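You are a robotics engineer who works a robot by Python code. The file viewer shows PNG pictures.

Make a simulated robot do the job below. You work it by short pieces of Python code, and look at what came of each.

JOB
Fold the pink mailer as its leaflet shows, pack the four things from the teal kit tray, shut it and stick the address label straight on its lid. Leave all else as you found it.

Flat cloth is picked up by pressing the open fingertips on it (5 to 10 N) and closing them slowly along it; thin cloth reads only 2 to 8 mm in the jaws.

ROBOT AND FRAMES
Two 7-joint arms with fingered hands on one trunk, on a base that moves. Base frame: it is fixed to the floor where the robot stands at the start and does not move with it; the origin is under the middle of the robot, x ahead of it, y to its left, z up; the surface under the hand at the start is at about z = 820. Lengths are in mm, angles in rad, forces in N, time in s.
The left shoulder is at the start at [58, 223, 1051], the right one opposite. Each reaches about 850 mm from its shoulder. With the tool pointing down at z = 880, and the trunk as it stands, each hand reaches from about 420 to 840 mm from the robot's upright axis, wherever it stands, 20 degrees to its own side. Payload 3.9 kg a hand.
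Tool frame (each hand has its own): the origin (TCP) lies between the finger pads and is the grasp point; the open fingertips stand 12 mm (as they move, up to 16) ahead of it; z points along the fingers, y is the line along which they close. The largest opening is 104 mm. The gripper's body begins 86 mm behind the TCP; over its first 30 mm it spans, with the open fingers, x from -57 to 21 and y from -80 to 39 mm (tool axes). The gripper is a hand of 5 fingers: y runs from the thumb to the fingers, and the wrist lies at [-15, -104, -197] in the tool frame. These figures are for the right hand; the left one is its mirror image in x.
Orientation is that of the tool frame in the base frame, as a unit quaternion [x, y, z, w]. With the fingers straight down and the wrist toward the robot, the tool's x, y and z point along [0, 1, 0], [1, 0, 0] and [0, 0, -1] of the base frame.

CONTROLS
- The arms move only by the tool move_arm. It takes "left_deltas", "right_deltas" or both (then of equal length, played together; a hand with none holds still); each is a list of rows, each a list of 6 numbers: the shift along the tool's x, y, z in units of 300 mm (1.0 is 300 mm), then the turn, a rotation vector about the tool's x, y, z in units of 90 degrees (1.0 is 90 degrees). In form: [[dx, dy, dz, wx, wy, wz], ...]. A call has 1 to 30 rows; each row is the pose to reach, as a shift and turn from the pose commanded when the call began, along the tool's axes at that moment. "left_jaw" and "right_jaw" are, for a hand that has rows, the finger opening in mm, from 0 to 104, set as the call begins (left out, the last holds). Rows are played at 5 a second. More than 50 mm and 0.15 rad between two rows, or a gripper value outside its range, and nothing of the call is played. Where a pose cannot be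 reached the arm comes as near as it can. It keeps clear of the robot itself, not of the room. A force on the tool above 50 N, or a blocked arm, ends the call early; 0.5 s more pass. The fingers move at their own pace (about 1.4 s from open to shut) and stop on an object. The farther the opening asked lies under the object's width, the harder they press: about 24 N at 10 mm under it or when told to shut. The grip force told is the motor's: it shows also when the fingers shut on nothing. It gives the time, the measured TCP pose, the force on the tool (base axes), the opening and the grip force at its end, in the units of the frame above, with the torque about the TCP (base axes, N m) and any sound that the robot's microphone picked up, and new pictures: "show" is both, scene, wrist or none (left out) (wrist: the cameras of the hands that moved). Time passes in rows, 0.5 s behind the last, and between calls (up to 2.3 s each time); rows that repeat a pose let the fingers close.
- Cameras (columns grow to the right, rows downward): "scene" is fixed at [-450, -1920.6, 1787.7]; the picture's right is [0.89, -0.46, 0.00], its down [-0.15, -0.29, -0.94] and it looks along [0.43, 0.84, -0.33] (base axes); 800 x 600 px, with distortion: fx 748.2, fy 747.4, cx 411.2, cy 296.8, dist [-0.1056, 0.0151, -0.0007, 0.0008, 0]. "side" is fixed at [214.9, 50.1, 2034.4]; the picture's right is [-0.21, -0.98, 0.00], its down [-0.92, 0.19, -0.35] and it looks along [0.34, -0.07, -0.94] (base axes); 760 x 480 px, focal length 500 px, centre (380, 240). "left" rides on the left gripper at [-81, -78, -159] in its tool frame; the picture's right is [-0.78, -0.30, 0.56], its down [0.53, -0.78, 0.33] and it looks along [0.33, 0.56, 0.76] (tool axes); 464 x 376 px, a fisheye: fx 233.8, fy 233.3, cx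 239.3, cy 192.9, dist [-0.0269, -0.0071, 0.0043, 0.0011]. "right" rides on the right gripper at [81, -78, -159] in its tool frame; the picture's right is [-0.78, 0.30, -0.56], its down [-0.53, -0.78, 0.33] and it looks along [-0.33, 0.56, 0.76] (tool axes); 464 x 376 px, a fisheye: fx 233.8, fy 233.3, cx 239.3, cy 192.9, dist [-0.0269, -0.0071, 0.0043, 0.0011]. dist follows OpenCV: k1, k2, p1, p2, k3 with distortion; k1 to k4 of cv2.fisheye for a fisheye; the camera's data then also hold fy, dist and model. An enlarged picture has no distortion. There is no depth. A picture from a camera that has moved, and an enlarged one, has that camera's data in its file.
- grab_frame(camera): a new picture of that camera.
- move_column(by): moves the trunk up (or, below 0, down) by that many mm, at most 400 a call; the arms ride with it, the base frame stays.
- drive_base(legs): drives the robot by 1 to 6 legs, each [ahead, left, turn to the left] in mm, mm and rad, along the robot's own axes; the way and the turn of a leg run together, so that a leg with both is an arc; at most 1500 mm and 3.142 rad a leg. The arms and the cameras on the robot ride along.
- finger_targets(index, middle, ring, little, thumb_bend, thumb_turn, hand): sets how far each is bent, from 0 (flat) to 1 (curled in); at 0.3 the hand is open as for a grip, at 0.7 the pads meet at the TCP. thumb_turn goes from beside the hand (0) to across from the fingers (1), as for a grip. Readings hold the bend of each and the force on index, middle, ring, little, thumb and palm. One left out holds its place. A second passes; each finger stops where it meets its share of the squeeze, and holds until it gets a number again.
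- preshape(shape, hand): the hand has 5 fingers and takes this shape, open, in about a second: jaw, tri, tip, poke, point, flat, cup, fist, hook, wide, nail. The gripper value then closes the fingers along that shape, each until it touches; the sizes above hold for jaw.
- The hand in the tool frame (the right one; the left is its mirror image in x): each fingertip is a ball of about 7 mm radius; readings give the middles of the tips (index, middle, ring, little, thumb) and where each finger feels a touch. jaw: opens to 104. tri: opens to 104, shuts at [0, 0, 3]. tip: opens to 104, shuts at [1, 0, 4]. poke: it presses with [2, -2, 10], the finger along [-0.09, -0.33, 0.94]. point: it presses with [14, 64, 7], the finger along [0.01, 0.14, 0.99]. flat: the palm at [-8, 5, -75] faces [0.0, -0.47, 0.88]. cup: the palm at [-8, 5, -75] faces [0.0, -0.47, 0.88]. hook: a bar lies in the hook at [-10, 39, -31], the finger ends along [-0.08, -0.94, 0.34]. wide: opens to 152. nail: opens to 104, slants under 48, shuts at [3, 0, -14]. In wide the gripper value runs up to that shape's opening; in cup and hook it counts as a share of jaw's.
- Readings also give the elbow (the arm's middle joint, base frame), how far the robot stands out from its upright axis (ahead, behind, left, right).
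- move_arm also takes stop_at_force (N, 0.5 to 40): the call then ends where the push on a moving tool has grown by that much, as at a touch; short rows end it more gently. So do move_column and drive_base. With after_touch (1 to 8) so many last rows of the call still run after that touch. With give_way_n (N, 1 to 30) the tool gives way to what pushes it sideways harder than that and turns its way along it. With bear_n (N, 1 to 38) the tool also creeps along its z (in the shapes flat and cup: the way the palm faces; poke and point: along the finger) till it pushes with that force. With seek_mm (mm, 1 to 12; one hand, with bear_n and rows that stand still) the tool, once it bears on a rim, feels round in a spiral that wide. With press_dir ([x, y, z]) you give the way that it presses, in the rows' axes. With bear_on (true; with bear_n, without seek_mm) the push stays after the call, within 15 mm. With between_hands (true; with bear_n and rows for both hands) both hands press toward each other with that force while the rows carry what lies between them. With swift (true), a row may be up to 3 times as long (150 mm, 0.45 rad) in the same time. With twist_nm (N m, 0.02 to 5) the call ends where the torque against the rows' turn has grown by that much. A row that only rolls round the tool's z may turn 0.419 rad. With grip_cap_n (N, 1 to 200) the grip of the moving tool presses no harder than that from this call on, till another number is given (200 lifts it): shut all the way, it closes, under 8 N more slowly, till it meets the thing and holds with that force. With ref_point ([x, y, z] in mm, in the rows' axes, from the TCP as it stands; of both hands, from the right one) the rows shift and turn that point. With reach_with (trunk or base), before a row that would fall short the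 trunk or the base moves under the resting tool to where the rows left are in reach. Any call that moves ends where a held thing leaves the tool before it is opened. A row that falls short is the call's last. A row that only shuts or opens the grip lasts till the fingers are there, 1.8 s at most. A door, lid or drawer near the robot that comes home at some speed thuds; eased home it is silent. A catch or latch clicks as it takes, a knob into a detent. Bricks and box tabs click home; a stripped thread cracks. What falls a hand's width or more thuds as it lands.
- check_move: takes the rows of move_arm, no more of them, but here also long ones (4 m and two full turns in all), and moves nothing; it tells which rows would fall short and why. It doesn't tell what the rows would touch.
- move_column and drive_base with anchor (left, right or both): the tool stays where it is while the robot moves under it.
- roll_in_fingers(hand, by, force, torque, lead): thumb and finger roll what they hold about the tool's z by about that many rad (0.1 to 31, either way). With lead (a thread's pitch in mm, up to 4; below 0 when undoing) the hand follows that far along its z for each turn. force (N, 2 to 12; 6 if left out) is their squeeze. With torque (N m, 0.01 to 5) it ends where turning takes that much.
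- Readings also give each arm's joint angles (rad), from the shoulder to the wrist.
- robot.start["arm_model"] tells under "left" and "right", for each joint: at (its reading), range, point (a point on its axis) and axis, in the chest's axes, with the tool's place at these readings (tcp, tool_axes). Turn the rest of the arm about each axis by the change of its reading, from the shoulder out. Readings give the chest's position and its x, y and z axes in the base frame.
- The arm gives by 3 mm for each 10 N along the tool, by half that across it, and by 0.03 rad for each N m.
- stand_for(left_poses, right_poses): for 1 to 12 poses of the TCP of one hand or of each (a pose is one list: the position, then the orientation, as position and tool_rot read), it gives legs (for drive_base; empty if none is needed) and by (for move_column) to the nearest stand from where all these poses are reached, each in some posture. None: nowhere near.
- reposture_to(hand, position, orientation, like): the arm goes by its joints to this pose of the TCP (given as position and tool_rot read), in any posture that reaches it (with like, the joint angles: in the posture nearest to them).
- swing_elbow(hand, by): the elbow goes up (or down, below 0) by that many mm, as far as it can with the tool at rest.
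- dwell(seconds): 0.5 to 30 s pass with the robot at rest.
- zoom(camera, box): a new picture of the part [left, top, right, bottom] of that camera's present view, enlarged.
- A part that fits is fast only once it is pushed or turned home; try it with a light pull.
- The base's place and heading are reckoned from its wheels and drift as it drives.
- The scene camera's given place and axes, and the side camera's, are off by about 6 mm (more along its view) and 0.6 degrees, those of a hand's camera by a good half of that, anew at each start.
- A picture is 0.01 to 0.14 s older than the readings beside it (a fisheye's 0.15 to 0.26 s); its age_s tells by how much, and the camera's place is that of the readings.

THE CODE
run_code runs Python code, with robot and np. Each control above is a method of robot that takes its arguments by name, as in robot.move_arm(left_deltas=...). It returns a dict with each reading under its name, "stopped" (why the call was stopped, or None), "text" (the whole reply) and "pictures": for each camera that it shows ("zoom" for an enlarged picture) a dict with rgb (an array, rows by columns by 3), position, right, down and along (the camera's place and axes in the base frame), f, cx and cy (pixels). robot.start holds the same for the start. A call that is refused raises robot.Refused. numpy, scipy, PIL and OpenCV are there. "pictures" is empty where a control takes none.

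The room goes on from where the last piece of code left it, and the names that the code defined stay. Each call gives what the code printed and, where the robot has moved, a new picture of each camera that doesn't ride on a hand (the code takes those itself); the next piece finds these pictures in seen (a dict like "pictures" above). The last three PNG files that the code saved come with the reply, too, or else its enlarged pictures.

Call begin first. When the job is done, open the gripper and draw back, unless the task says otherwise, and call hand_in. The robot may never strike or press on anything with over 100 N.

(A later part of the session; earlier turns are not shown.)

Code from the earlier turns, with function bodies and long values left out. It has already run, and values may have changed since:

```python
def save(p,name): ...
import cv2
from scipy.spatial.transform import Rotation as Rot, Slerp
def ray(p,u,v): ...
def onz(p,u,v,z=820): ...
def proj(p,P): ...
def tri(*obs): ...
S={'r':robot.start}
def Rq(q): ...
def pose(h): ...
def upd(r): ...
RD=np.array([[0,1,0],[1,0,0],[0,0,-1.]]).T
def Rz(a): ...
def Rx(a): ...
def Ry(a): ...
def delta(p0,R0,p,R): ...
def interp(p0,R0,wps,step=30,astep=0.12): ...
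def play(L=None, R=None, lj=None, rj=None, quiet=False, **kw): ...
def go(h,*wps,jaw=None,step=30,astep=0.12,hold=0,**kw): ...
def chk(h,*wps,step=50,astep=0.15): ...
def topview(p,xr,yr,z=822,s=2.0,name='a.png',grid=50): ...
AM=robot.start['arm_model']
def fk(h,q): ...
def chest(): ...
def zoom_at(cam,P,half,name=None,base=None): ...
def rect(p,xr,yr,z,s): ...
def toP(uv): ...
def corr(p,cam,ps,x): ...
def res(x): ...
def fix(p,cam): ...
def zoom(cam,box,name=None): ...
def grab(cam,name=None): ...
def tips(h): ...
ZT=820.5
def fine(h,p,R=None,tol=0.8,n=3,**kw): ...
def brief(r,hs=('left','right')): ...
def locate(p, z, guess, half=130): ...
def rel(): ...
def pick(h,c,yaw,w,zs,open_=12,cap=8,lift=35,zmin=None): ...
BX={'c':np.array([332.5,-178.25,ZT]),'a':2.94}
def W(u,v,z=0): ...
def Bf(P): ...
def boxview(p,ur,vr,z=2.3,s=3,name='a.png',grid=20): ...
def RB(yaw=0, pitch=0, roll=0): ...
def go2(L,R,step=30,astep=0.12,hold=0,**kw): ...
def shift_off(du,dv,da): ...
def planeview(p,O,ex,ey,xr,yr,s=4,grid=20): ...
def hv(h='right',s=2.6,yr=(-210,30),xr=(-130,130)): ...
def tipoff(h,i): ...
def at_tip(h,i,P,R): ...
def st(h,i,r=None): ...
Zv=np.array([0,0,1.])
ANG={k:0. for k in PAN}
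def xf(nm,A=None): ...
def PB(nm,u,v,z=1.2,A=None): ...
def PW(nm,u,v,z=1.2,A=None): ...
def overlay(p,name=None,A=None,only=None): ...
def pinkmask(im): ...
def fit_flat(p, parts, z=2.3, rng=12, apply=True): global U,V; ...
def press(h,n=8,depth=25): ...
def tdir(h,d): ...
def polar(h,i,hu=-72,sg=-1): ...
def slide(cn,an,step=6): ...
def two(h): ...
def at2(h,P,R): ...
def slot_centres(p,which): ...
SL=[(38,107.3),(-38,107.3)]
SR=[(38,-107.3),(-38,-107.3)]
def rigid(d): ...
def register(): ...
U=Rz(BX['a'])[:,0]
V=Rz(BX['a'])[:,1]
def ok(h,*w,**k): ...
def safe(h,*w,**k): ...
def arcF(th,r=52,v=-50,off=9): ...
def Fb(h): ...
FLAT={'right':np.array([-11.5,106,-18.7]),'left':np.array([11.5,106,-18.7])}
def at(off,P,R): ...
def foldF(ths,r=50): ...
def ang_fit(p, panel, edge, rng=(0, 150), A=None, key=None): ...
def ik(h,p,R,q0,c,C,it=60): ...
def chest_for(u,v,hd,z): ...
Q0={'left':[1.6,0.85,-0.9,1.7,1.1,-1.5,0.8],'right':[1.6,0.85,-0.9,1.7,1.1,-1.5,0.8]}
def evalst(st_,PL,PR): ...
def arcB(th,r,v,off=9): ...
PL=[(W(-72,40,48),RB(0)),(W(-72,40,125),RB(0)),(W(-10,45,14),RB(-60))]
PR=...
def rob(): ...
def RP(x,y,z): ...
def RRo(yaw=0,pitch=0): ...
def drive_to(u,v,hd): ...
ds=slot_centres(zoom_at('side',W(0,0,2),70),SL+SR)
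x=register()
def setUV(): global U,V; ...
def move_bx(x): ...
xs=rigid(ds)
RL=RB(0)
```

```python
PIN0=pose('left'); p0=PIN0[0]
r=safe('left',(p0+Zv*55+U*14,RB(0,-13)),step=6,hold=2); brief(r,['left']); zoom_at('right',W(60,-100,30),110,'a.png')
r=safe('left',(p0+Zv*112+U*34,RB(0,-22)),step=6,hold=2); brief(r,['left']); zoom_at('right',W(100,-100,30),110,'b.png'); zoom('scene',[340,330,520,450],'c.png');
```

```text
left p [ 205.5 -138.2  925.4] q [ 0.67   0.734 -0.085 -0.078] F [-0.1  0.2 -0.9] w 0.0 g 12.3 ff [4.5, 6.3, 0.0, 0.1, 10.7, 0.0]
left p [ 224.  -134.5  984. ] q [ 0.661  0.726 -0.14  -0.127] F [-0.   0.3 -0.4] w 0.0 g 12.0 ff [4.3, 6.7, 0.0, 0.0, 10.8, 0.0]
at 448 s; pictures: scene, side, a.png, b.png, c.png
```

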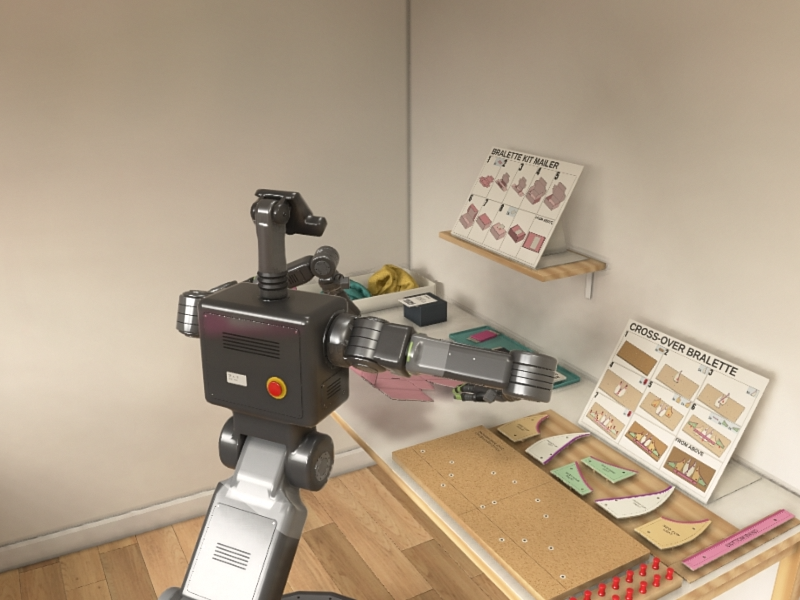

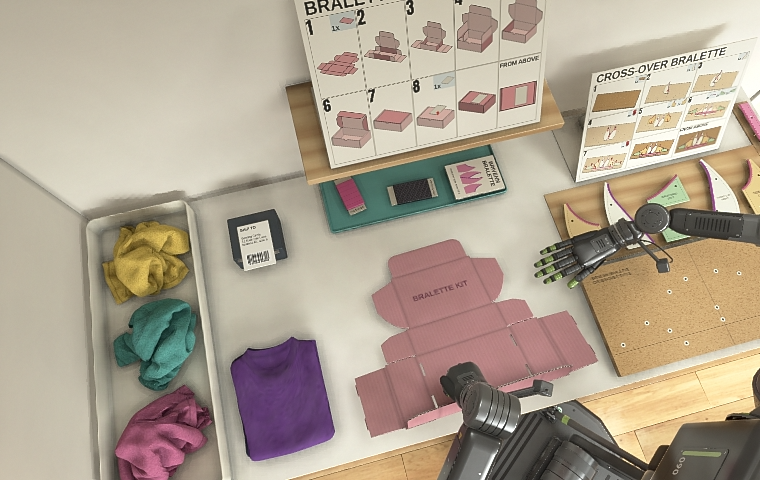

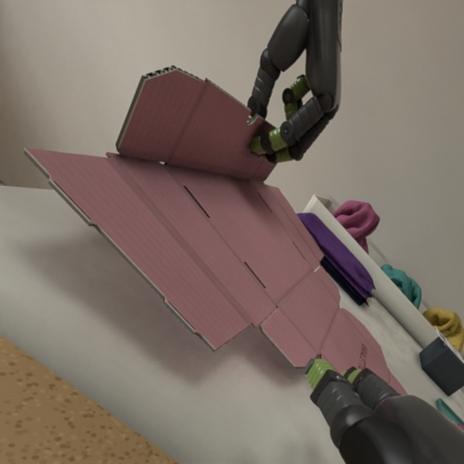

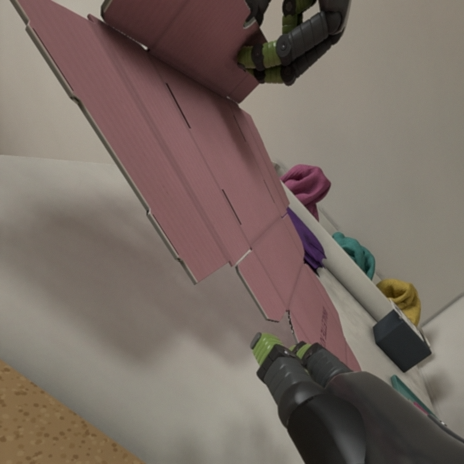

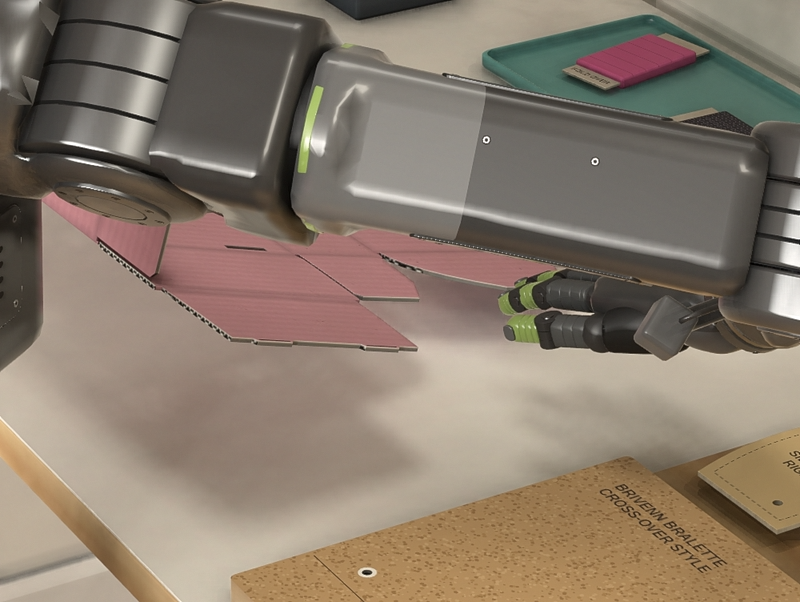

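```python
pB=zoom('scene',[340,330,520,450]); pA=zoom('side',[440,240,610,380],'a.png')
print(Bf(onz(pA,0,0)))
for nm,px in (('ear',(418,298)),('flap',(515,288)),('side back',(416,348))):
    o,d=ray(pB,*px); v0={'ear':-178,'flap':-161.5,'side back':-255}[nm]
    t=(v0-Bf(o)[1])/(d@V); print(nm,Bf(o+d*t),proj(pA,o+d*t))
ps=zoom('side',[520,170,760,400],'b.png'); print(S['r']['right_elbow'])
```

```text
[365.659  24.727  -0.5  ]
ear [ 123.769 -178.      60.853] [[394.612 210.869]]
flap [ 206.541 -161.5     38.717] [[320.468 114.608]]
side back [  72.254 -255.      75.658] [[536.84 247.03]]
[353.7, -840.7, 1150.1]
at 448 s; pictures: a.png, b.png
```

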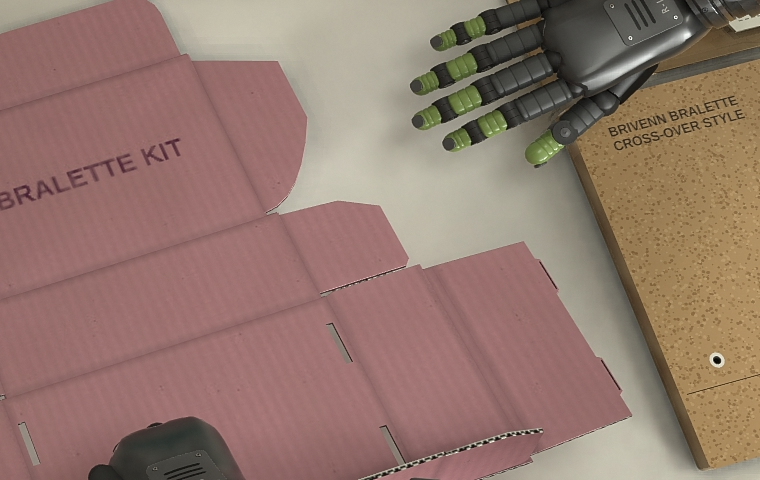

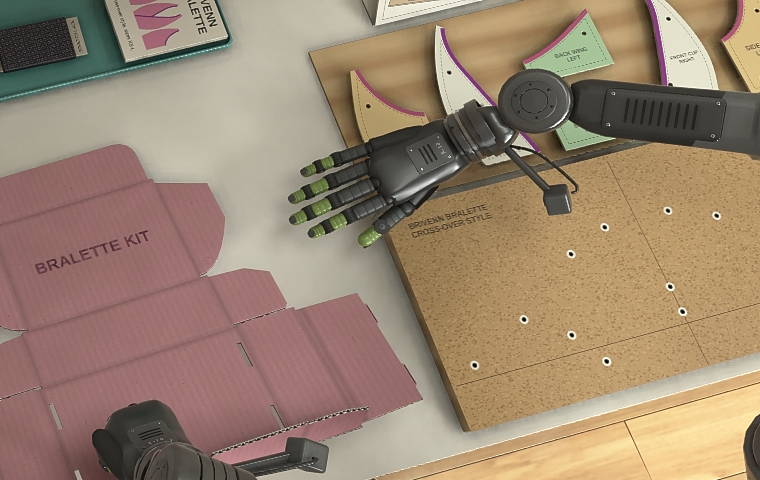

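```python
RR=RB(95,16)
safe('right',at(FLAT['right'],W(175,-205,13),RR),step=12,hold=1); print(np.round(Bf(tips('right')),1).tolist())
r=safe('right',at(FLAT['right'],W(178,-88,13),RR),step=6,stop_at_force=4); st('right',1); brief(r,['left'])
zoom('scene',[340,330,520,450],'a.png')
r=safe('left',(p0+Zv*55+U*14,RB(0,-13)),(p0+Zv*3,RB(0,-1)),step=6,hold=2); brief(r); 
zoom('scene',[340,330,520,450],'b.png'); overlay(zoom('side',[335,220,610,470]),'c.png');
```

```text
[[154.3, -216.3, 17.7], [175.1, -203.9, 15.3], [197.9, -212.0, 17.1], [222.1, -233.2, 24.0], [128.7, -263.2, 28.3]]
right tip [174.8 -87.9  13.6] F [ 0.3 -0.9 -0.1] ff [0.1, 0.1, 0.0, 0.1, 0.1, 0.0] 
left p [ 224.3 -134.4  983.8] q [ 0.66   0.727 -0.141 -0.126] F [ 0.   0.3 -0.9] w 0.0 g 11.5 ff [6.2, 5.2, 0.0, 0.1, 10.9, 0.0]
left p [ 188.  -140.   874.9] q [ 0.673  0.74  -0.006 -0.006] F [ 0.2 -0.7  0.8] w 0.0 g 12.4 ff [6.2, 5.5, 0.1, 0.1, 11.6, 0.0]
right p [ 457.7 -345.4  785.8] q [-0.094  0.986  0.14  -0.012] F [-0.2  0.2 -0.8] w 0.1 g 0.0 ff [0.0, 0.0, 0.4, 0.0, 0.4, 0.1]
at 460 s; pictures: scene, side, a.png, b.png, c.png
```

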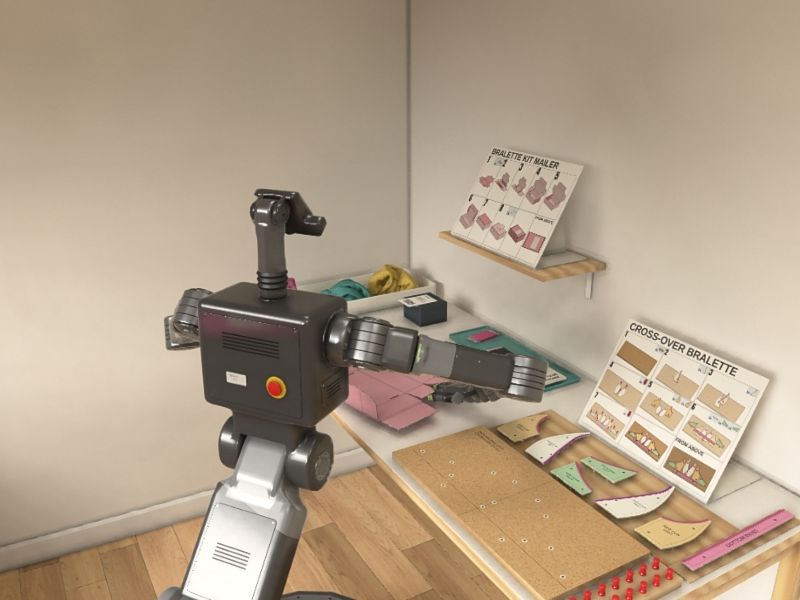

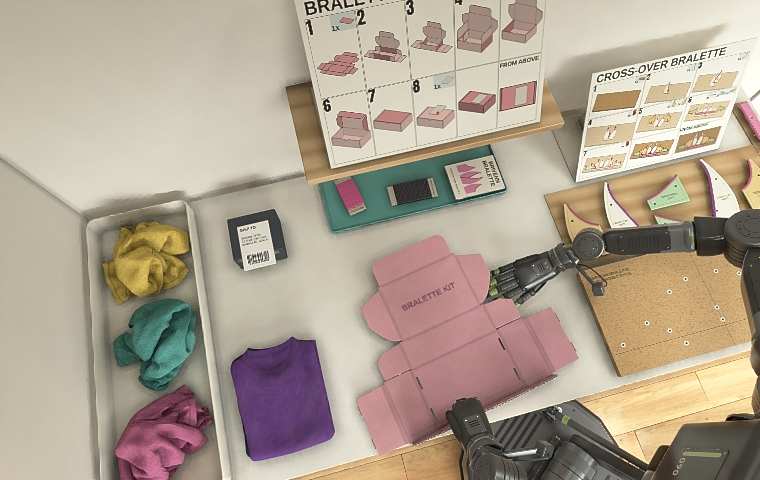

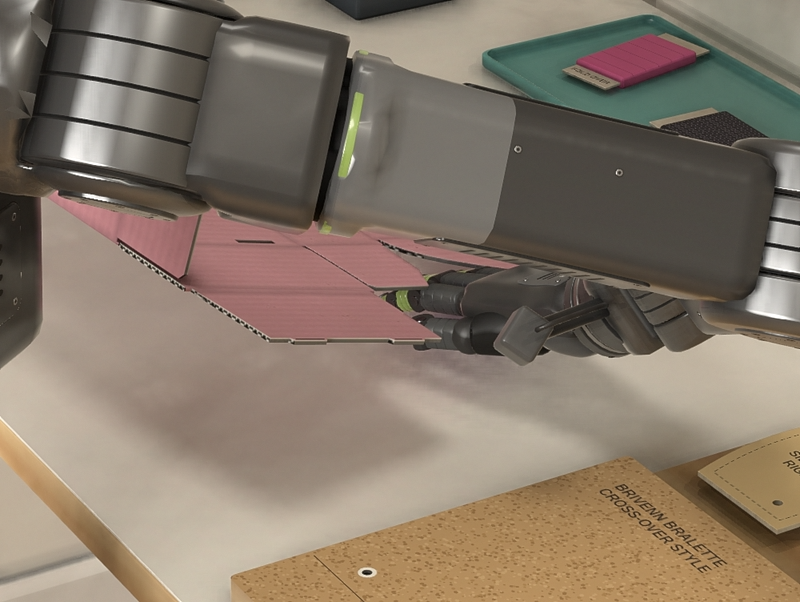

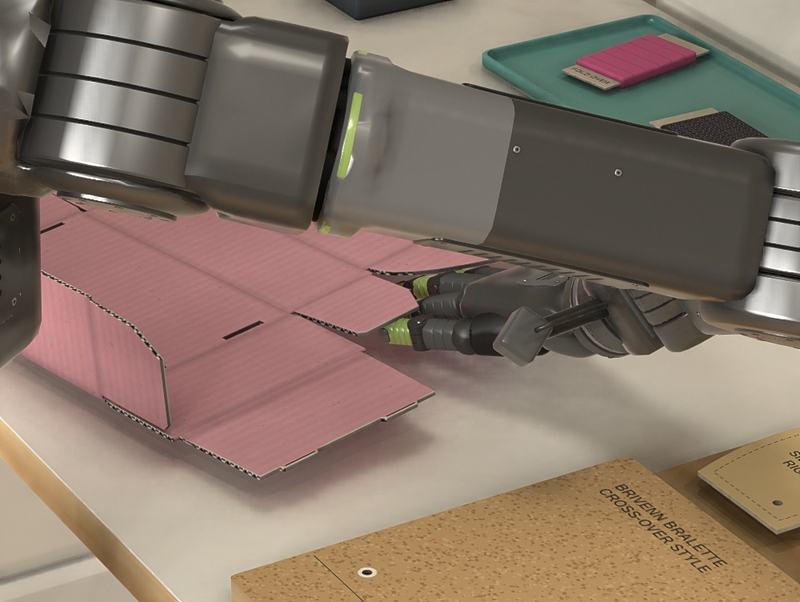

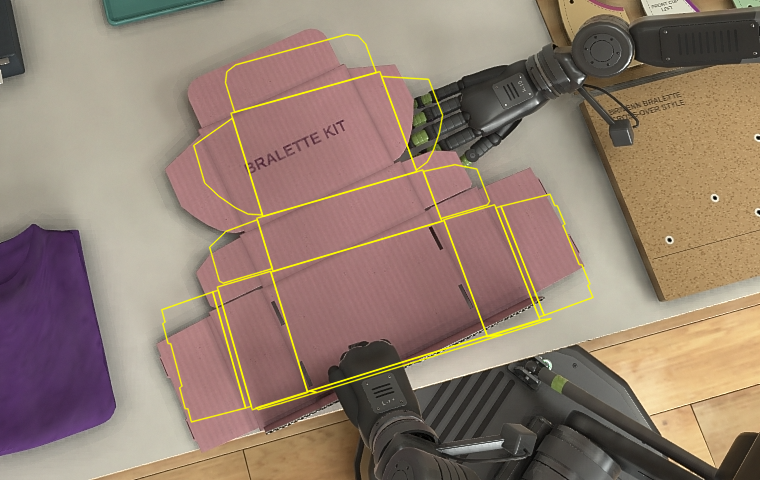

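```python
r=safe('left',(p0+Zv*2+U*4-V*6,RB(-12,0)),step=2,astep=0.025,hold=2); brief(r)
zoom('scene',[340,330,520,450],'b.png'); overlay(zoom('side',[335,220,610,470]),'c.png');
```

```text
left p [ 196.4 -142.2  872.8] q [ 0.747  0.665 -0.001 -0.002] F [-0.9  0.3  1.4] w 0.0 g 11.6 ff [10.0, 2.7, 0.0, 0.0, 12.5, 0.0]
right p [ 457.7 -345.4  786. ] q [-0.093  0.986  0.14  -0.013] F [ 0.2 -0.6 -0.7] w 96.0 g 0.1 ff [0.9, 0.0, 0.0, 0.1, 0.1, 0.0]
at 463 s; pictures: scene, side, b.png, c.png
```

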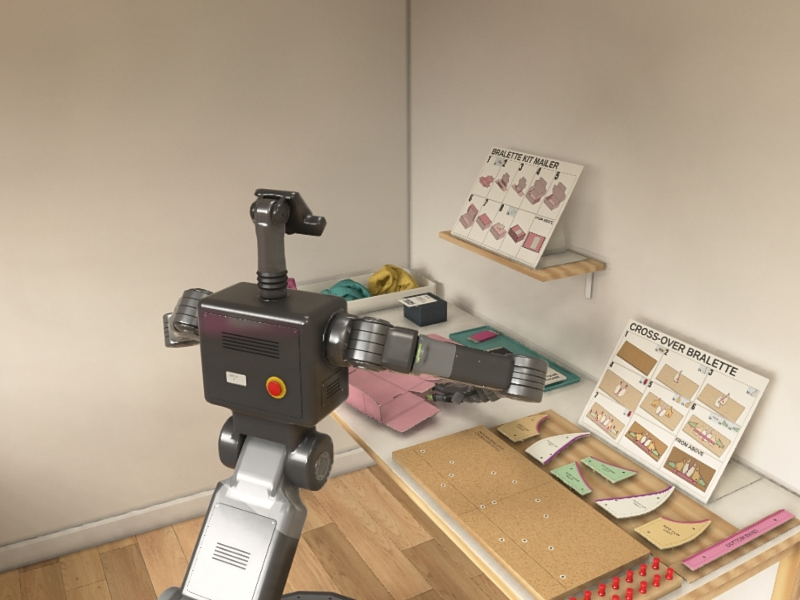

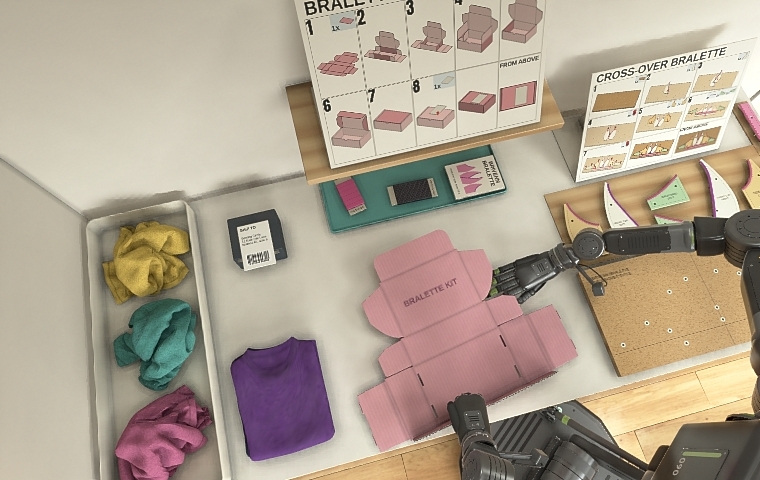

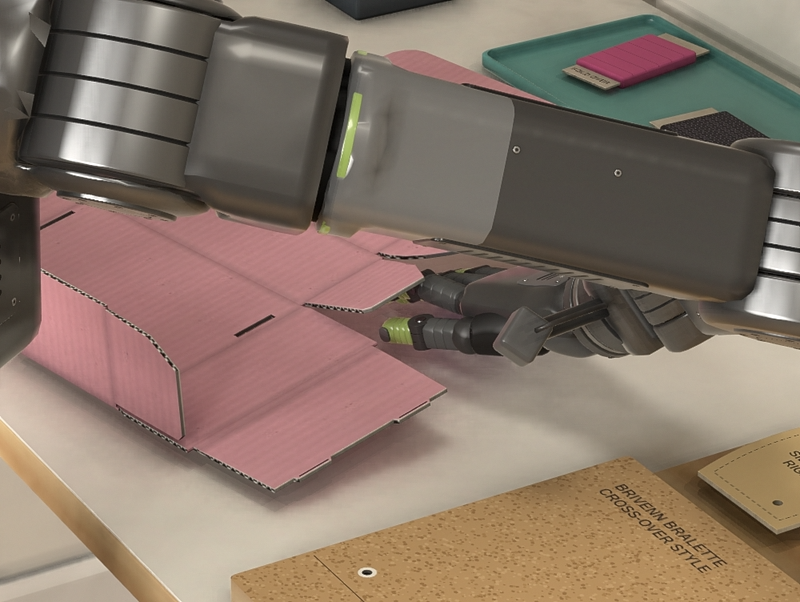

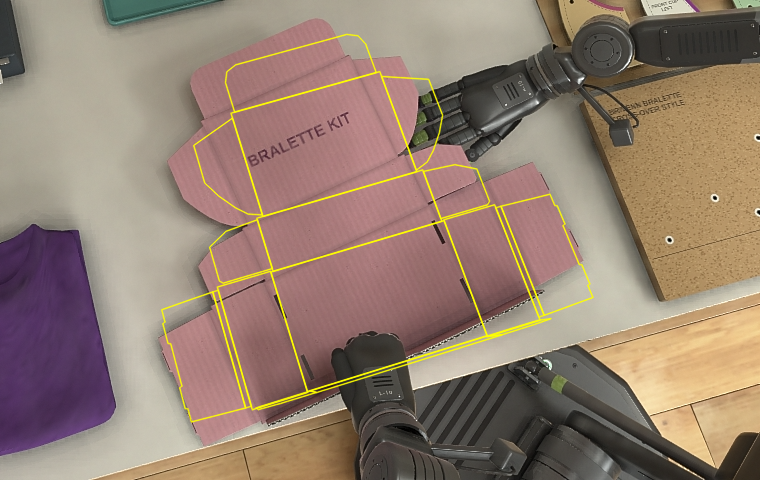

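```python
r=safe('left',pose('left')[0],jaw=40,hold=4,grip_cap_n=200)
safe('left',pose('left')[0]+Zv*70,step=12)
move_bx([8,4,7.5])
overlay(zoom('side',[335,220,610,470]),'a.png')
RL=RB(-65)@Rx(0.5)
safe('left',(W(-5,35,125),RL),jaw=50); safe('left',(W(-5,35,48),RL),step=15)
r=go('left',(W(-5,35,8),RL),step=3,stop_at_force=7); print(np.round(Bf(tips('left'))[[0,1,4]],1).tolist()); brief(r,['right'])
overlay(zoom('side',[335,220,610,470]),'b.png'); zoom('scene',[340,330,520,450],'c.png');
```

```text
left p [ 264.5 -139.8  837.5] q [0.945 0.327 0.004 0.002] F [0.4 2.8 4.9] w 49.4 g 0.0 ff [0.8, 4.0, 0.0, 0.0, 0.0, 0.0]
STOPPED stopped in row 14 (left hand): the force on the tool changed by as much as was asked; the commanded pose now lies on the row's line, as far along as the tool got
[[2.9, 2.1, 13.2], [17.7, 10.1, 13.3], [-17.4, 64.4, 13.6]]
right p [ 458.8 -347.1  783.3] q [-0.092  0.986  0.136 -0.014] F [ 0.9 -1.  -2.1] w 95.8 g 0.2 ff [1.5, 0.0, 1.4, 0.0, 0.0, 0.0]
STOPPED stopped in row 14 (left hand): the force on the tool changed by as much as was asked; the commanded pose now lies on the row's line, as far along as the tool got
at 476 s; pictures: scene, side, a.png, b.png, c.png
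```

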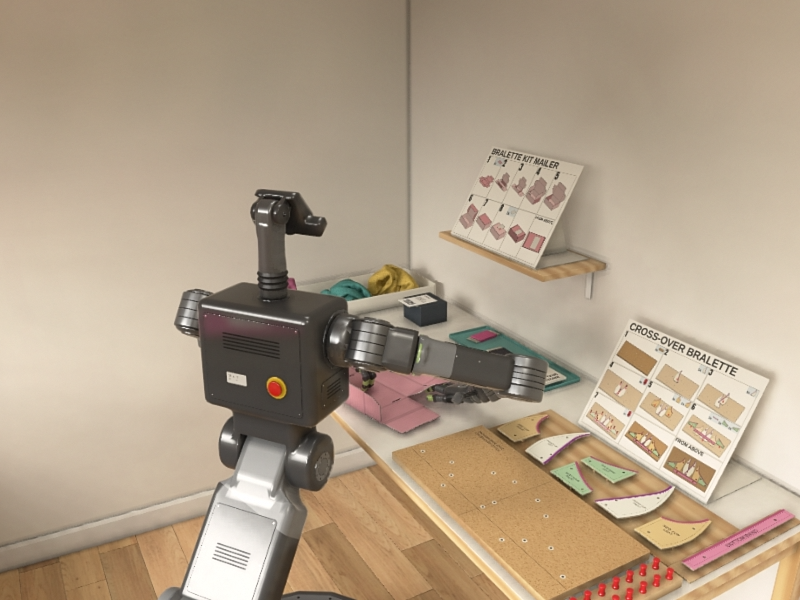

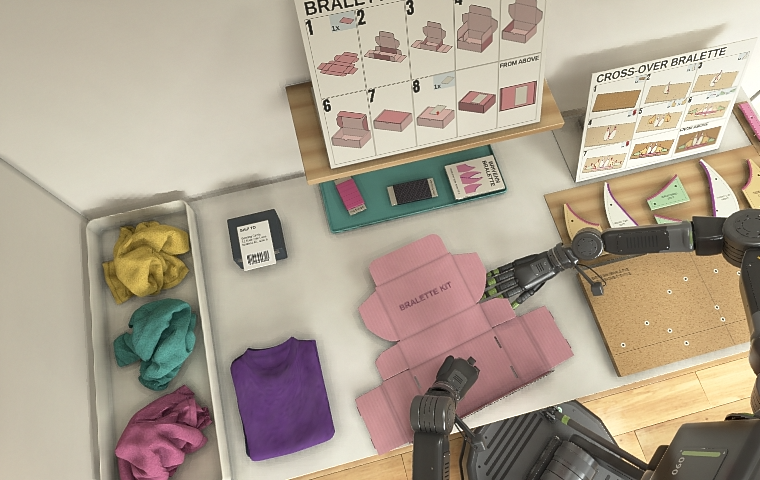

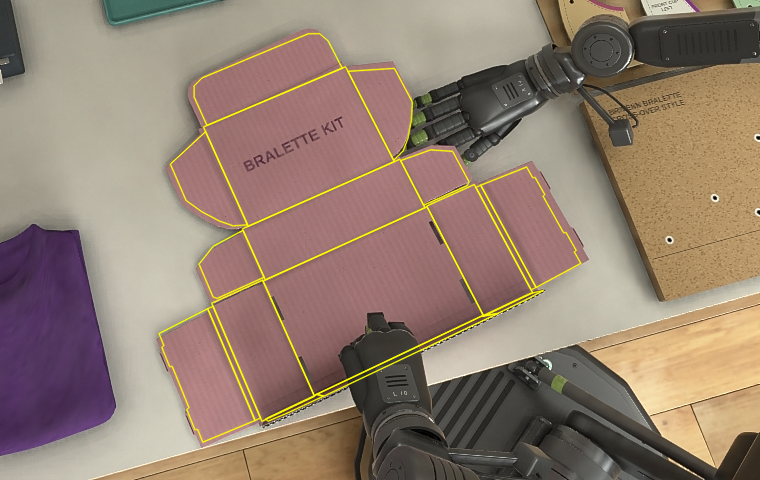

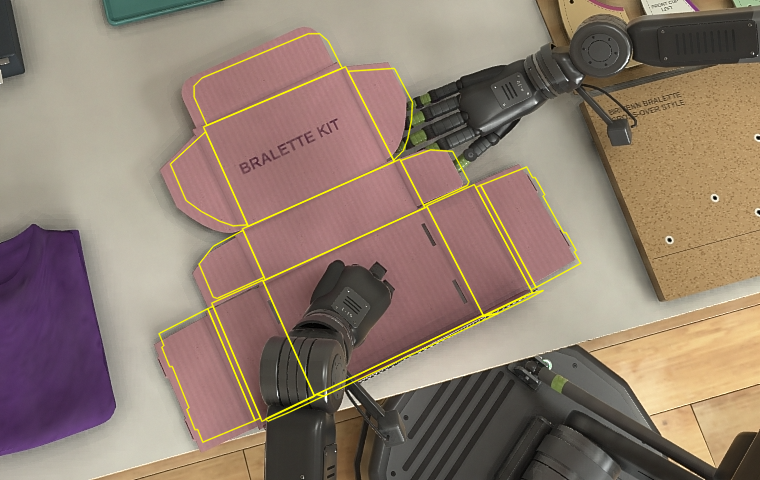

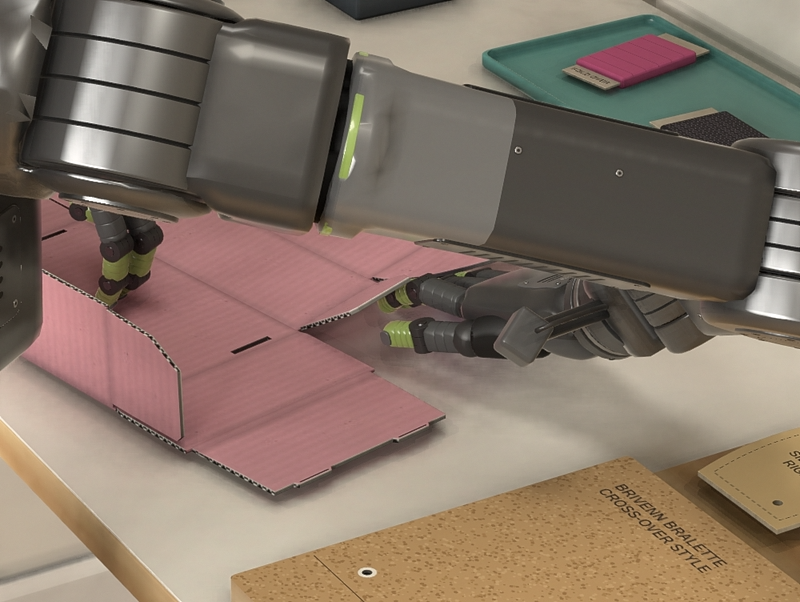

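```python
def bear(h,n):
    p,R=pose(h); r=go(h,p,hold=8,bear_n=n,bear_on=True,press_dir=tdir(h,-Zv)); print('tips',np.round(Bf(tips(h))[[0,1,4]],1).tolist())
bear('left',18)
p=zoom('side',[335,220,610,470]); fit_flat(p,['L','R','slots'],rng=12); setUV()
print(np.round(Bf(tips('right')),1).tolist())
RR=RB(92,18)
r=safe('right',at(FLAT['right'],W(182,-105,20),RR),at(FLAT['right'],W(185,-72,30),RR),step=4,hold=2); st('right',1)
overlay(zoom('side',[335,220,610,470]),'a.png',dict(ANG,B=22)); zoom('scene',[340,330,520,450],'b.png'); zoom_at('right',W(120,-100,40),100,'c.png');
```

```text
left p [ 263.  -139.4  835.3] q [ 0.945  0.327  0.005 -0.001] F [-0.1  1.3 15.4] w 50.6 g 0.0 ff [4.1, 4.8, 0.0, 0.0, 9.8, 0.1]
tips [[1.6, 2.5, 9.9], [17.3, 11.3, 11.1], [-18.8, 65.2, 11.6]]
fit shift [-0.97  8.92  1.89] n 58 med res 0.24 -> {'c': array([ 272.497, -164.639,  820.5  ]), 'a': np.float64(14.81839582480475)}
[[126.5, -136.5, 9.8], [149.9, -126.7, 10.3], [171.1, -137.4, 13.1], [191.4, -164.4, 14.7], [94.3, -178.5, 23.7]]
right tip [185.7 -74.7  29.7] F [ 2.3 -4.3 -4.5] ff [2.5, 3.0, 0.0, 0.1, 0.0, 0.0]
at 483 s; pictures: scene, side, a.png, b.png, c.png
```

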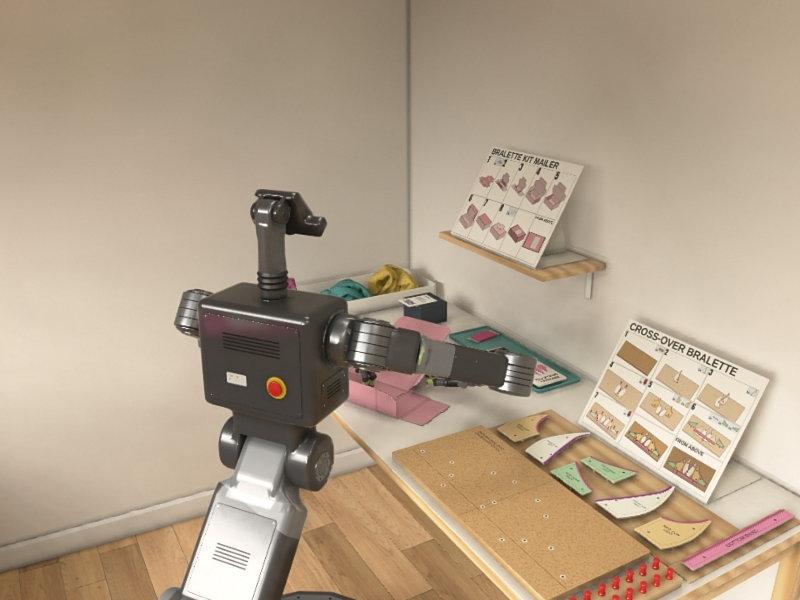

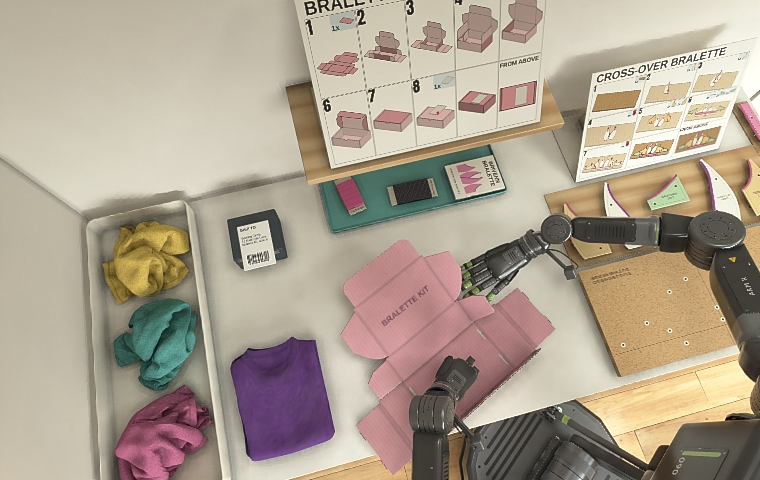

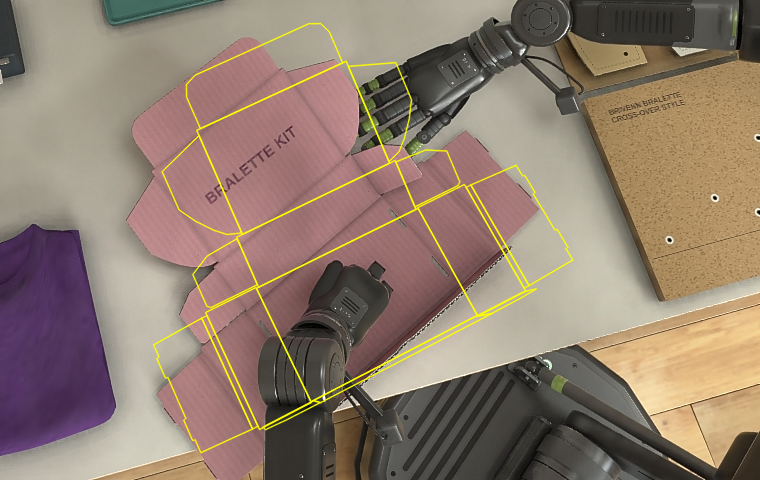

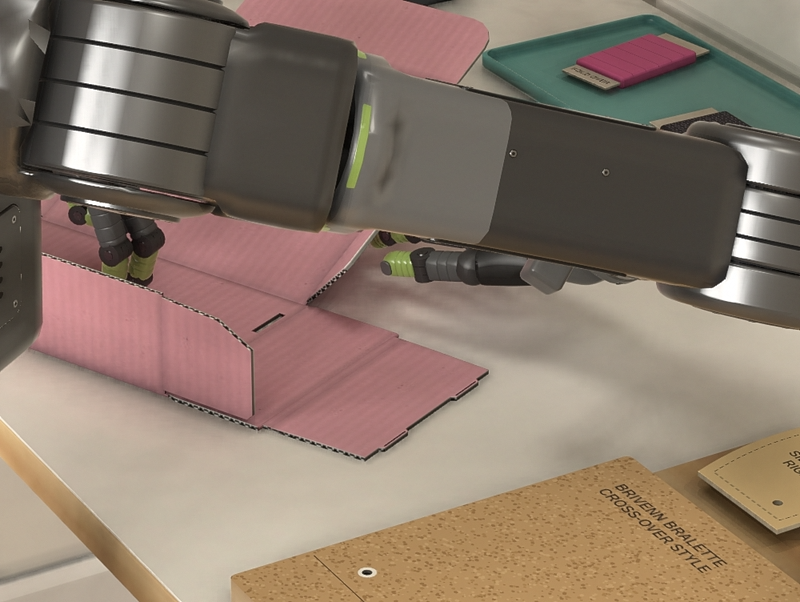

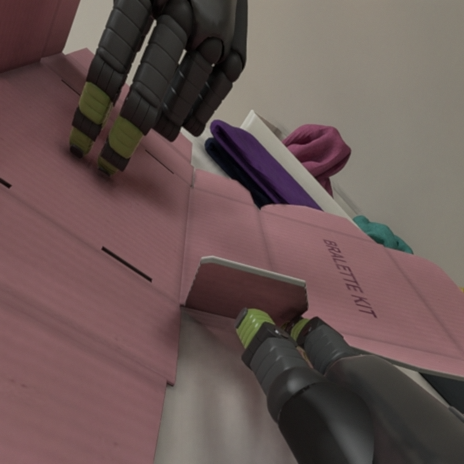

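```python
p=zoom('side',[335,230,610,480])
# rotate the estimate about the holding fingers
c=W(0,30,0); BX['c']=c+Rz(16)@(BX['c']-c); BX['a']+=16
fit_flat(p,['L','R','slots'],rng=20); fit_flat(p,['L','R','slots'],rng=8); setUV()
print(np.round(Bf(tips('right')),1).tolist()); print(np.round(Bf(tips('left'))[[0,1,4]],1).tolist())
A=dict(ANG,B=28,lid=0,eBR=60,dR=15)
overlay(p,'a.png',A); overlay(zoom('scene',[340,300,520,450]),'b.png',A); overlay(zoom_at('left',W(120,-60,40),110),'c.png',A);
```

```text
fit shift [ 4.5  10.33 -2.49] n 54 med res 0.2 -> {'c': array([ 278.767, -150.24 ,  820.5  ]), 'a': np.float64(28.326435844214416)}
fit shift [-0.07  0.   -0.02] n 52 med res 0.18 -> {'c': array([ 278.709, -150.269,  820.5  ]), 'a': np.float64(28.308855310850344)}
[[127.2, -131.4, 32.1], [150.9, -125.7, 29.7], [171.9, -139.6, 30.9], [187.3, -169.5, 31.9], [89.8, -169.6, 40.0]]
[[-10.2, -15.4, 9.8], [7.1, -13.5, 10.1], [-13.1, 47.8, 12.0]]
at 483 s; pictures: a.png, b.png, c.png
```

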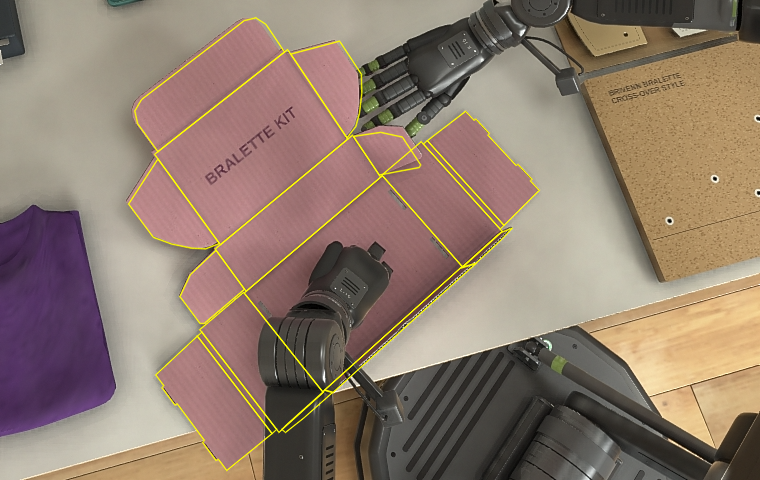

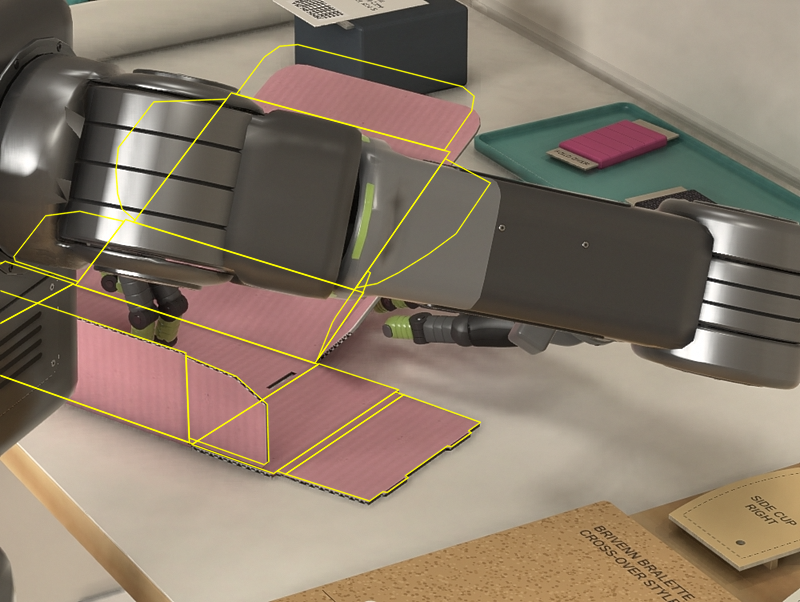

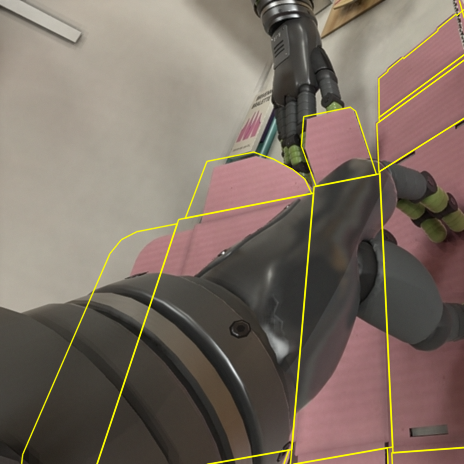

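```python
RR=RB(90,21)
r=safe('right',at(FLAT['right'],W(195,-128,16),RR),step=4,astep=0.04,hold=2); st('right',1)
p=zoom('side',[335,230,610,480]); fit_flat(p,['L','R','slots'],rng=8); setUV(); overlay(p,'a.png',dict(ANG,B=12))
r=safe('right',at(FLAT['right'],W(195,-80,13),RR),step=3,stop_at_force=2.8); st('right',1)
p=zoom('side',[335,230,610,480]); fit_flat(p,['L','R','slots'],rng=10); setUV(); overlay(p,'b.png',dict(ANG,B=20)); zoom_at('right',W(140,-100,40),100,'c.png')
print(np.round(Bf(tips('right')),1).tolist())
```

```text
right tip [ 192.9 -124.9   18.5] F [ 0.  -0.2 -0.9] ff [0.0, 0.8, 0.0, 0.0, 0.0, 0.0] 
fit shift [27.9   0.17  7.71] n 14 med res 0.58 -> {'c': array([ 302.956, -136.135,  820.5  ]), 'a': np.float64(36.021028760709854)}
Traceback (most recent call last):
  File "code68", line 4, in <module>
    r=safe('right',at(FLAT['right'],W(195,-80,13),RR),step=3,stop_at_force=2.8); st('right',1)
  File "code52", line 9, in safe
    ok(h,*w); k.setdefault('quiet',True); r=go(h,*w,**k)
    ~~^^^^^^
  File "code52", line 7, in ok
    if not t.startswith('every'): raise RuntimeError(t)
                                  ^^^^^^^^^^^^^^^^^^^^^
RuntimeError: right hand would fall short: row 2 (row 2: the arm is stretched; short by 29.0 mm and 0.0 rad; the last pose is in reach with the trunk moved by -100.0 mm; with reach_with the robot looks for a place from which the rows are in reach)
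at 487 s; pictures: scene, side, a.png
```

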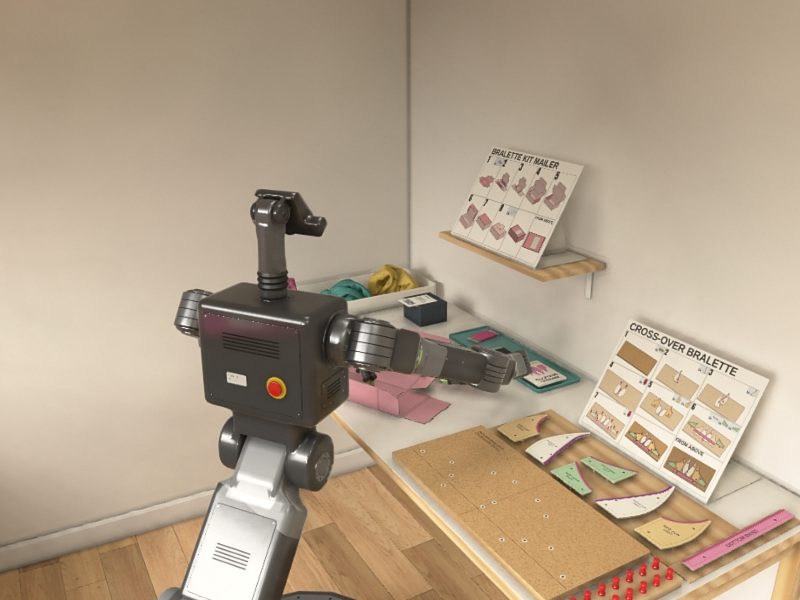

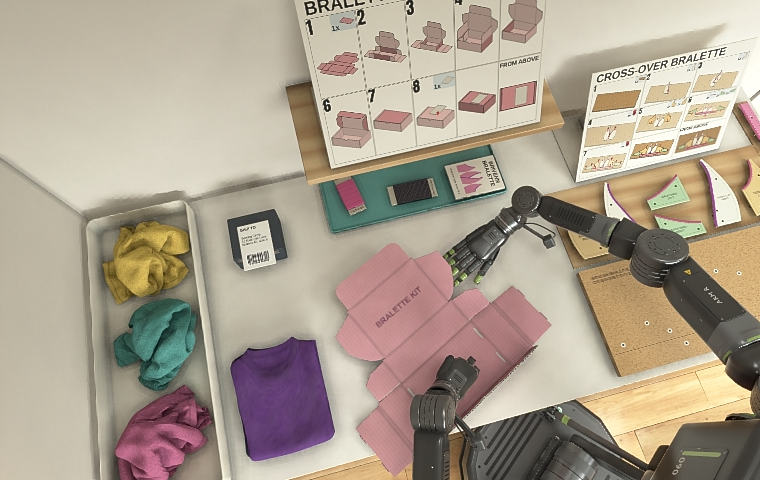

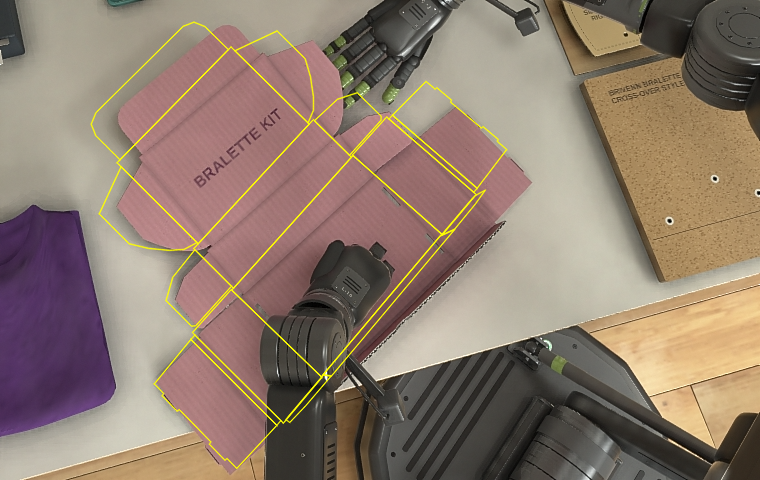

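```python
EDG={'slots':[((a,s*105),(b,s*105),(0,s)) for s in(1,-1) for a,b in((25,51),(-51,-25))]+[((a,s*109.6),(b,s*109.6),(0,-s)) for s in(1,-1) for a,b in((25,51),(-51,-25))],
       'L':[((-22,255),(22,255),(0,1)),((68.7,195),(66.2,250),(1,0)),((-68.7,195),(-66.2,250),(-1,0))],
       'R':[((-22,-255),(22,-255),(0,-1)),((68.7,-195),(66.2,-250),(1,0)),((-68.7,-195),(-66.2,-250),(-1,0))]}
def coarse(p,parts=('L','R','slots'),rp=24,ra=8):
    m=cv2.GaussianBlur(np.clip(pinkmask(p['rgb']),0.02,0.11).astype(np.float32),(0,0),1.0)
    I=[];O=[]
    for k in parts:
        for p0,p1,n in EDG[k]:
            d=1.8 if k=='slots' else 2.5
            for q in np.linspace(p0,p1,6): I.append(q-np.array(n)*d); O.append(q+np.array(n)*d)
    Q=np.array(I+O); n=len(I); best=(-9,None); g=np.arange(-rp,rp+1,2.); D=np.stack(np.meshgrid(g,g),-1).reshape(-1,2)
    for da in np.arange(-ra,ra+0.1,0.75):
        q=(Q@Rz(da)[:2,:2].T)[None]+D[:,None]; P=np.concatenate([q,np.full(q.shape[:2]+(1,),2.3)],2).reshape(-1,3)@Rz(BX['a']).T+BX['c']
        uv=proj(p,P).astype(np.float32).reshape(len(D),-1,2); val=cv2.remap(m,uv[...,0],uv[...,1],cv2.INTER_LINEAR)
        sc=(val[:,:n]-val[:,n:]).mean(1); i=int(np.argmax(sc))
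        if sc[i]>best[0]: best=(sc[i],[*D[i],da])
    move_bx(best[1]); return best
def track(parts=('L','R','slots'),rp=24,ra=8,box=(335,230,610,480)):
    p=zoom('side',box); b=coarse(p,parts,rp,ra); print('coarse',np.round(b[1],1),round(float(b[0]),3)); fit_flat(p,list(parts),rng=4); setUV(); return p
BX['c']=np.array([278.7,-150.3,ZT]); BX['a']=28.3
p=track(); overlay(p,'a.png',dict(ANG,B=12,eBR=20)); print(np.round(Bf(tips('right')),1).tolist()); zoom_at('right',W(140,-100,40),100,'c.png'); print(S['r']['right_joint angles'])
```

```text
coarse [4.  2.  1.8] 0.045
fit shift [-0.4   0.78  0.28] n 46 med res 0.19 -> {'c': array([ 280.536, -146.168,  820.5  ]), 'a': np.float64(30.325236588963552)}
[[161.3, -145.1, 21.3], [184.7, -134.2, 18.5], [206.4, -144.4, 21.9], [226.8, -171.3, 21.6], [130.7, -188.8, 27.1]]
[1.114, 0.581, -1.349, 0.658, 2.468, -1.162, -1.77]
at 487 s; pictures: a.png, c.png
```

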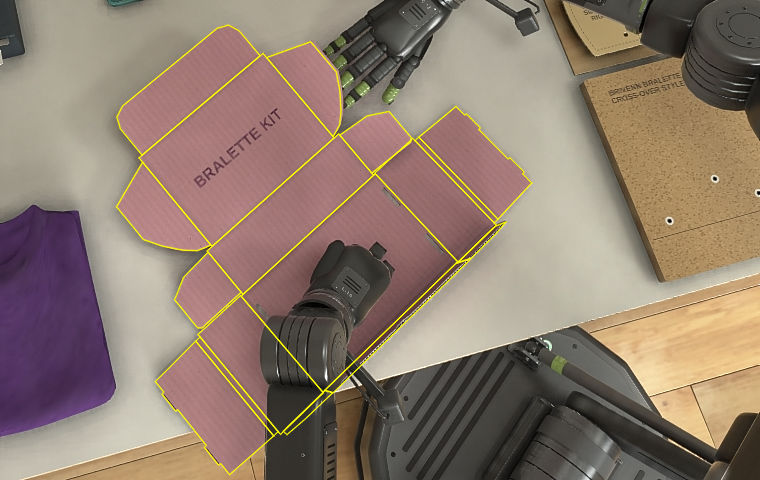

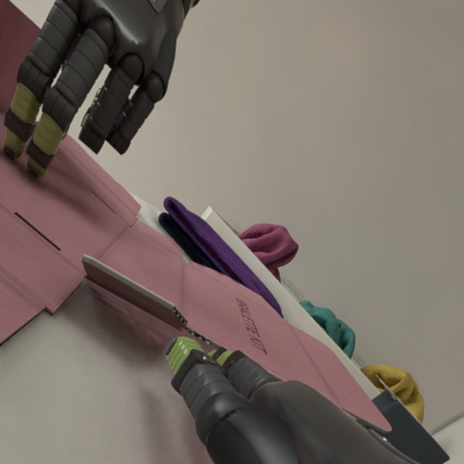

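```python
def RollV(a): return Rot.from_rotvec(-V*np.radians(a)).as_matrix()
RR=RollV(14)@RB(82,21)
r=safe('right',at(FLAT['right'],W(197,-132,20),RR),step=3,astep=0.04,hold=1); st('right',1)
r=safe('right',at(FLAT['right'],W(197,-80,16),RR),step=3,stop_at_force=2.8); st('right',1)
p=track(rp=12,ra=5); overlay(p,'b.png',dict(ANG,B=20,eBR=20)); zoom_at('right',W(140,-100,40),100,'c.png')
print(np.round(Bf(tips('right')),1).tolist())
```

```text
right tip [ 196.  -134.7   20.6] F [ 0.6  0.1 -1.1] ff [0.1, 0.0, 0.7, 0.0, 0.0, 0.1] 
right tip [196.8 -80.6   9.9] F [ 1.4 -2.2 -1.9] ff [2.7, 0.1, 0.0, 0.1, 0.0, 0.0] 
coarse [0.  0.  0.2] 0.048
fit shift [ 0.    0.11 -0.23] n 56 med res 0.2 -> {'c': array([ 280.482, -146.072,  820.5  ]), 'a': np.float64(30.347104310332206)}
[[173.1, -86.6, 10.3], [196.8, -80.8, 9.9], [215.6, -91.4, 20.8], [232.2, -120.0, 25.6], [136.2, -127.0, 8.3]]
at 494 s; pictures: scene, side, b.png, c.png
```

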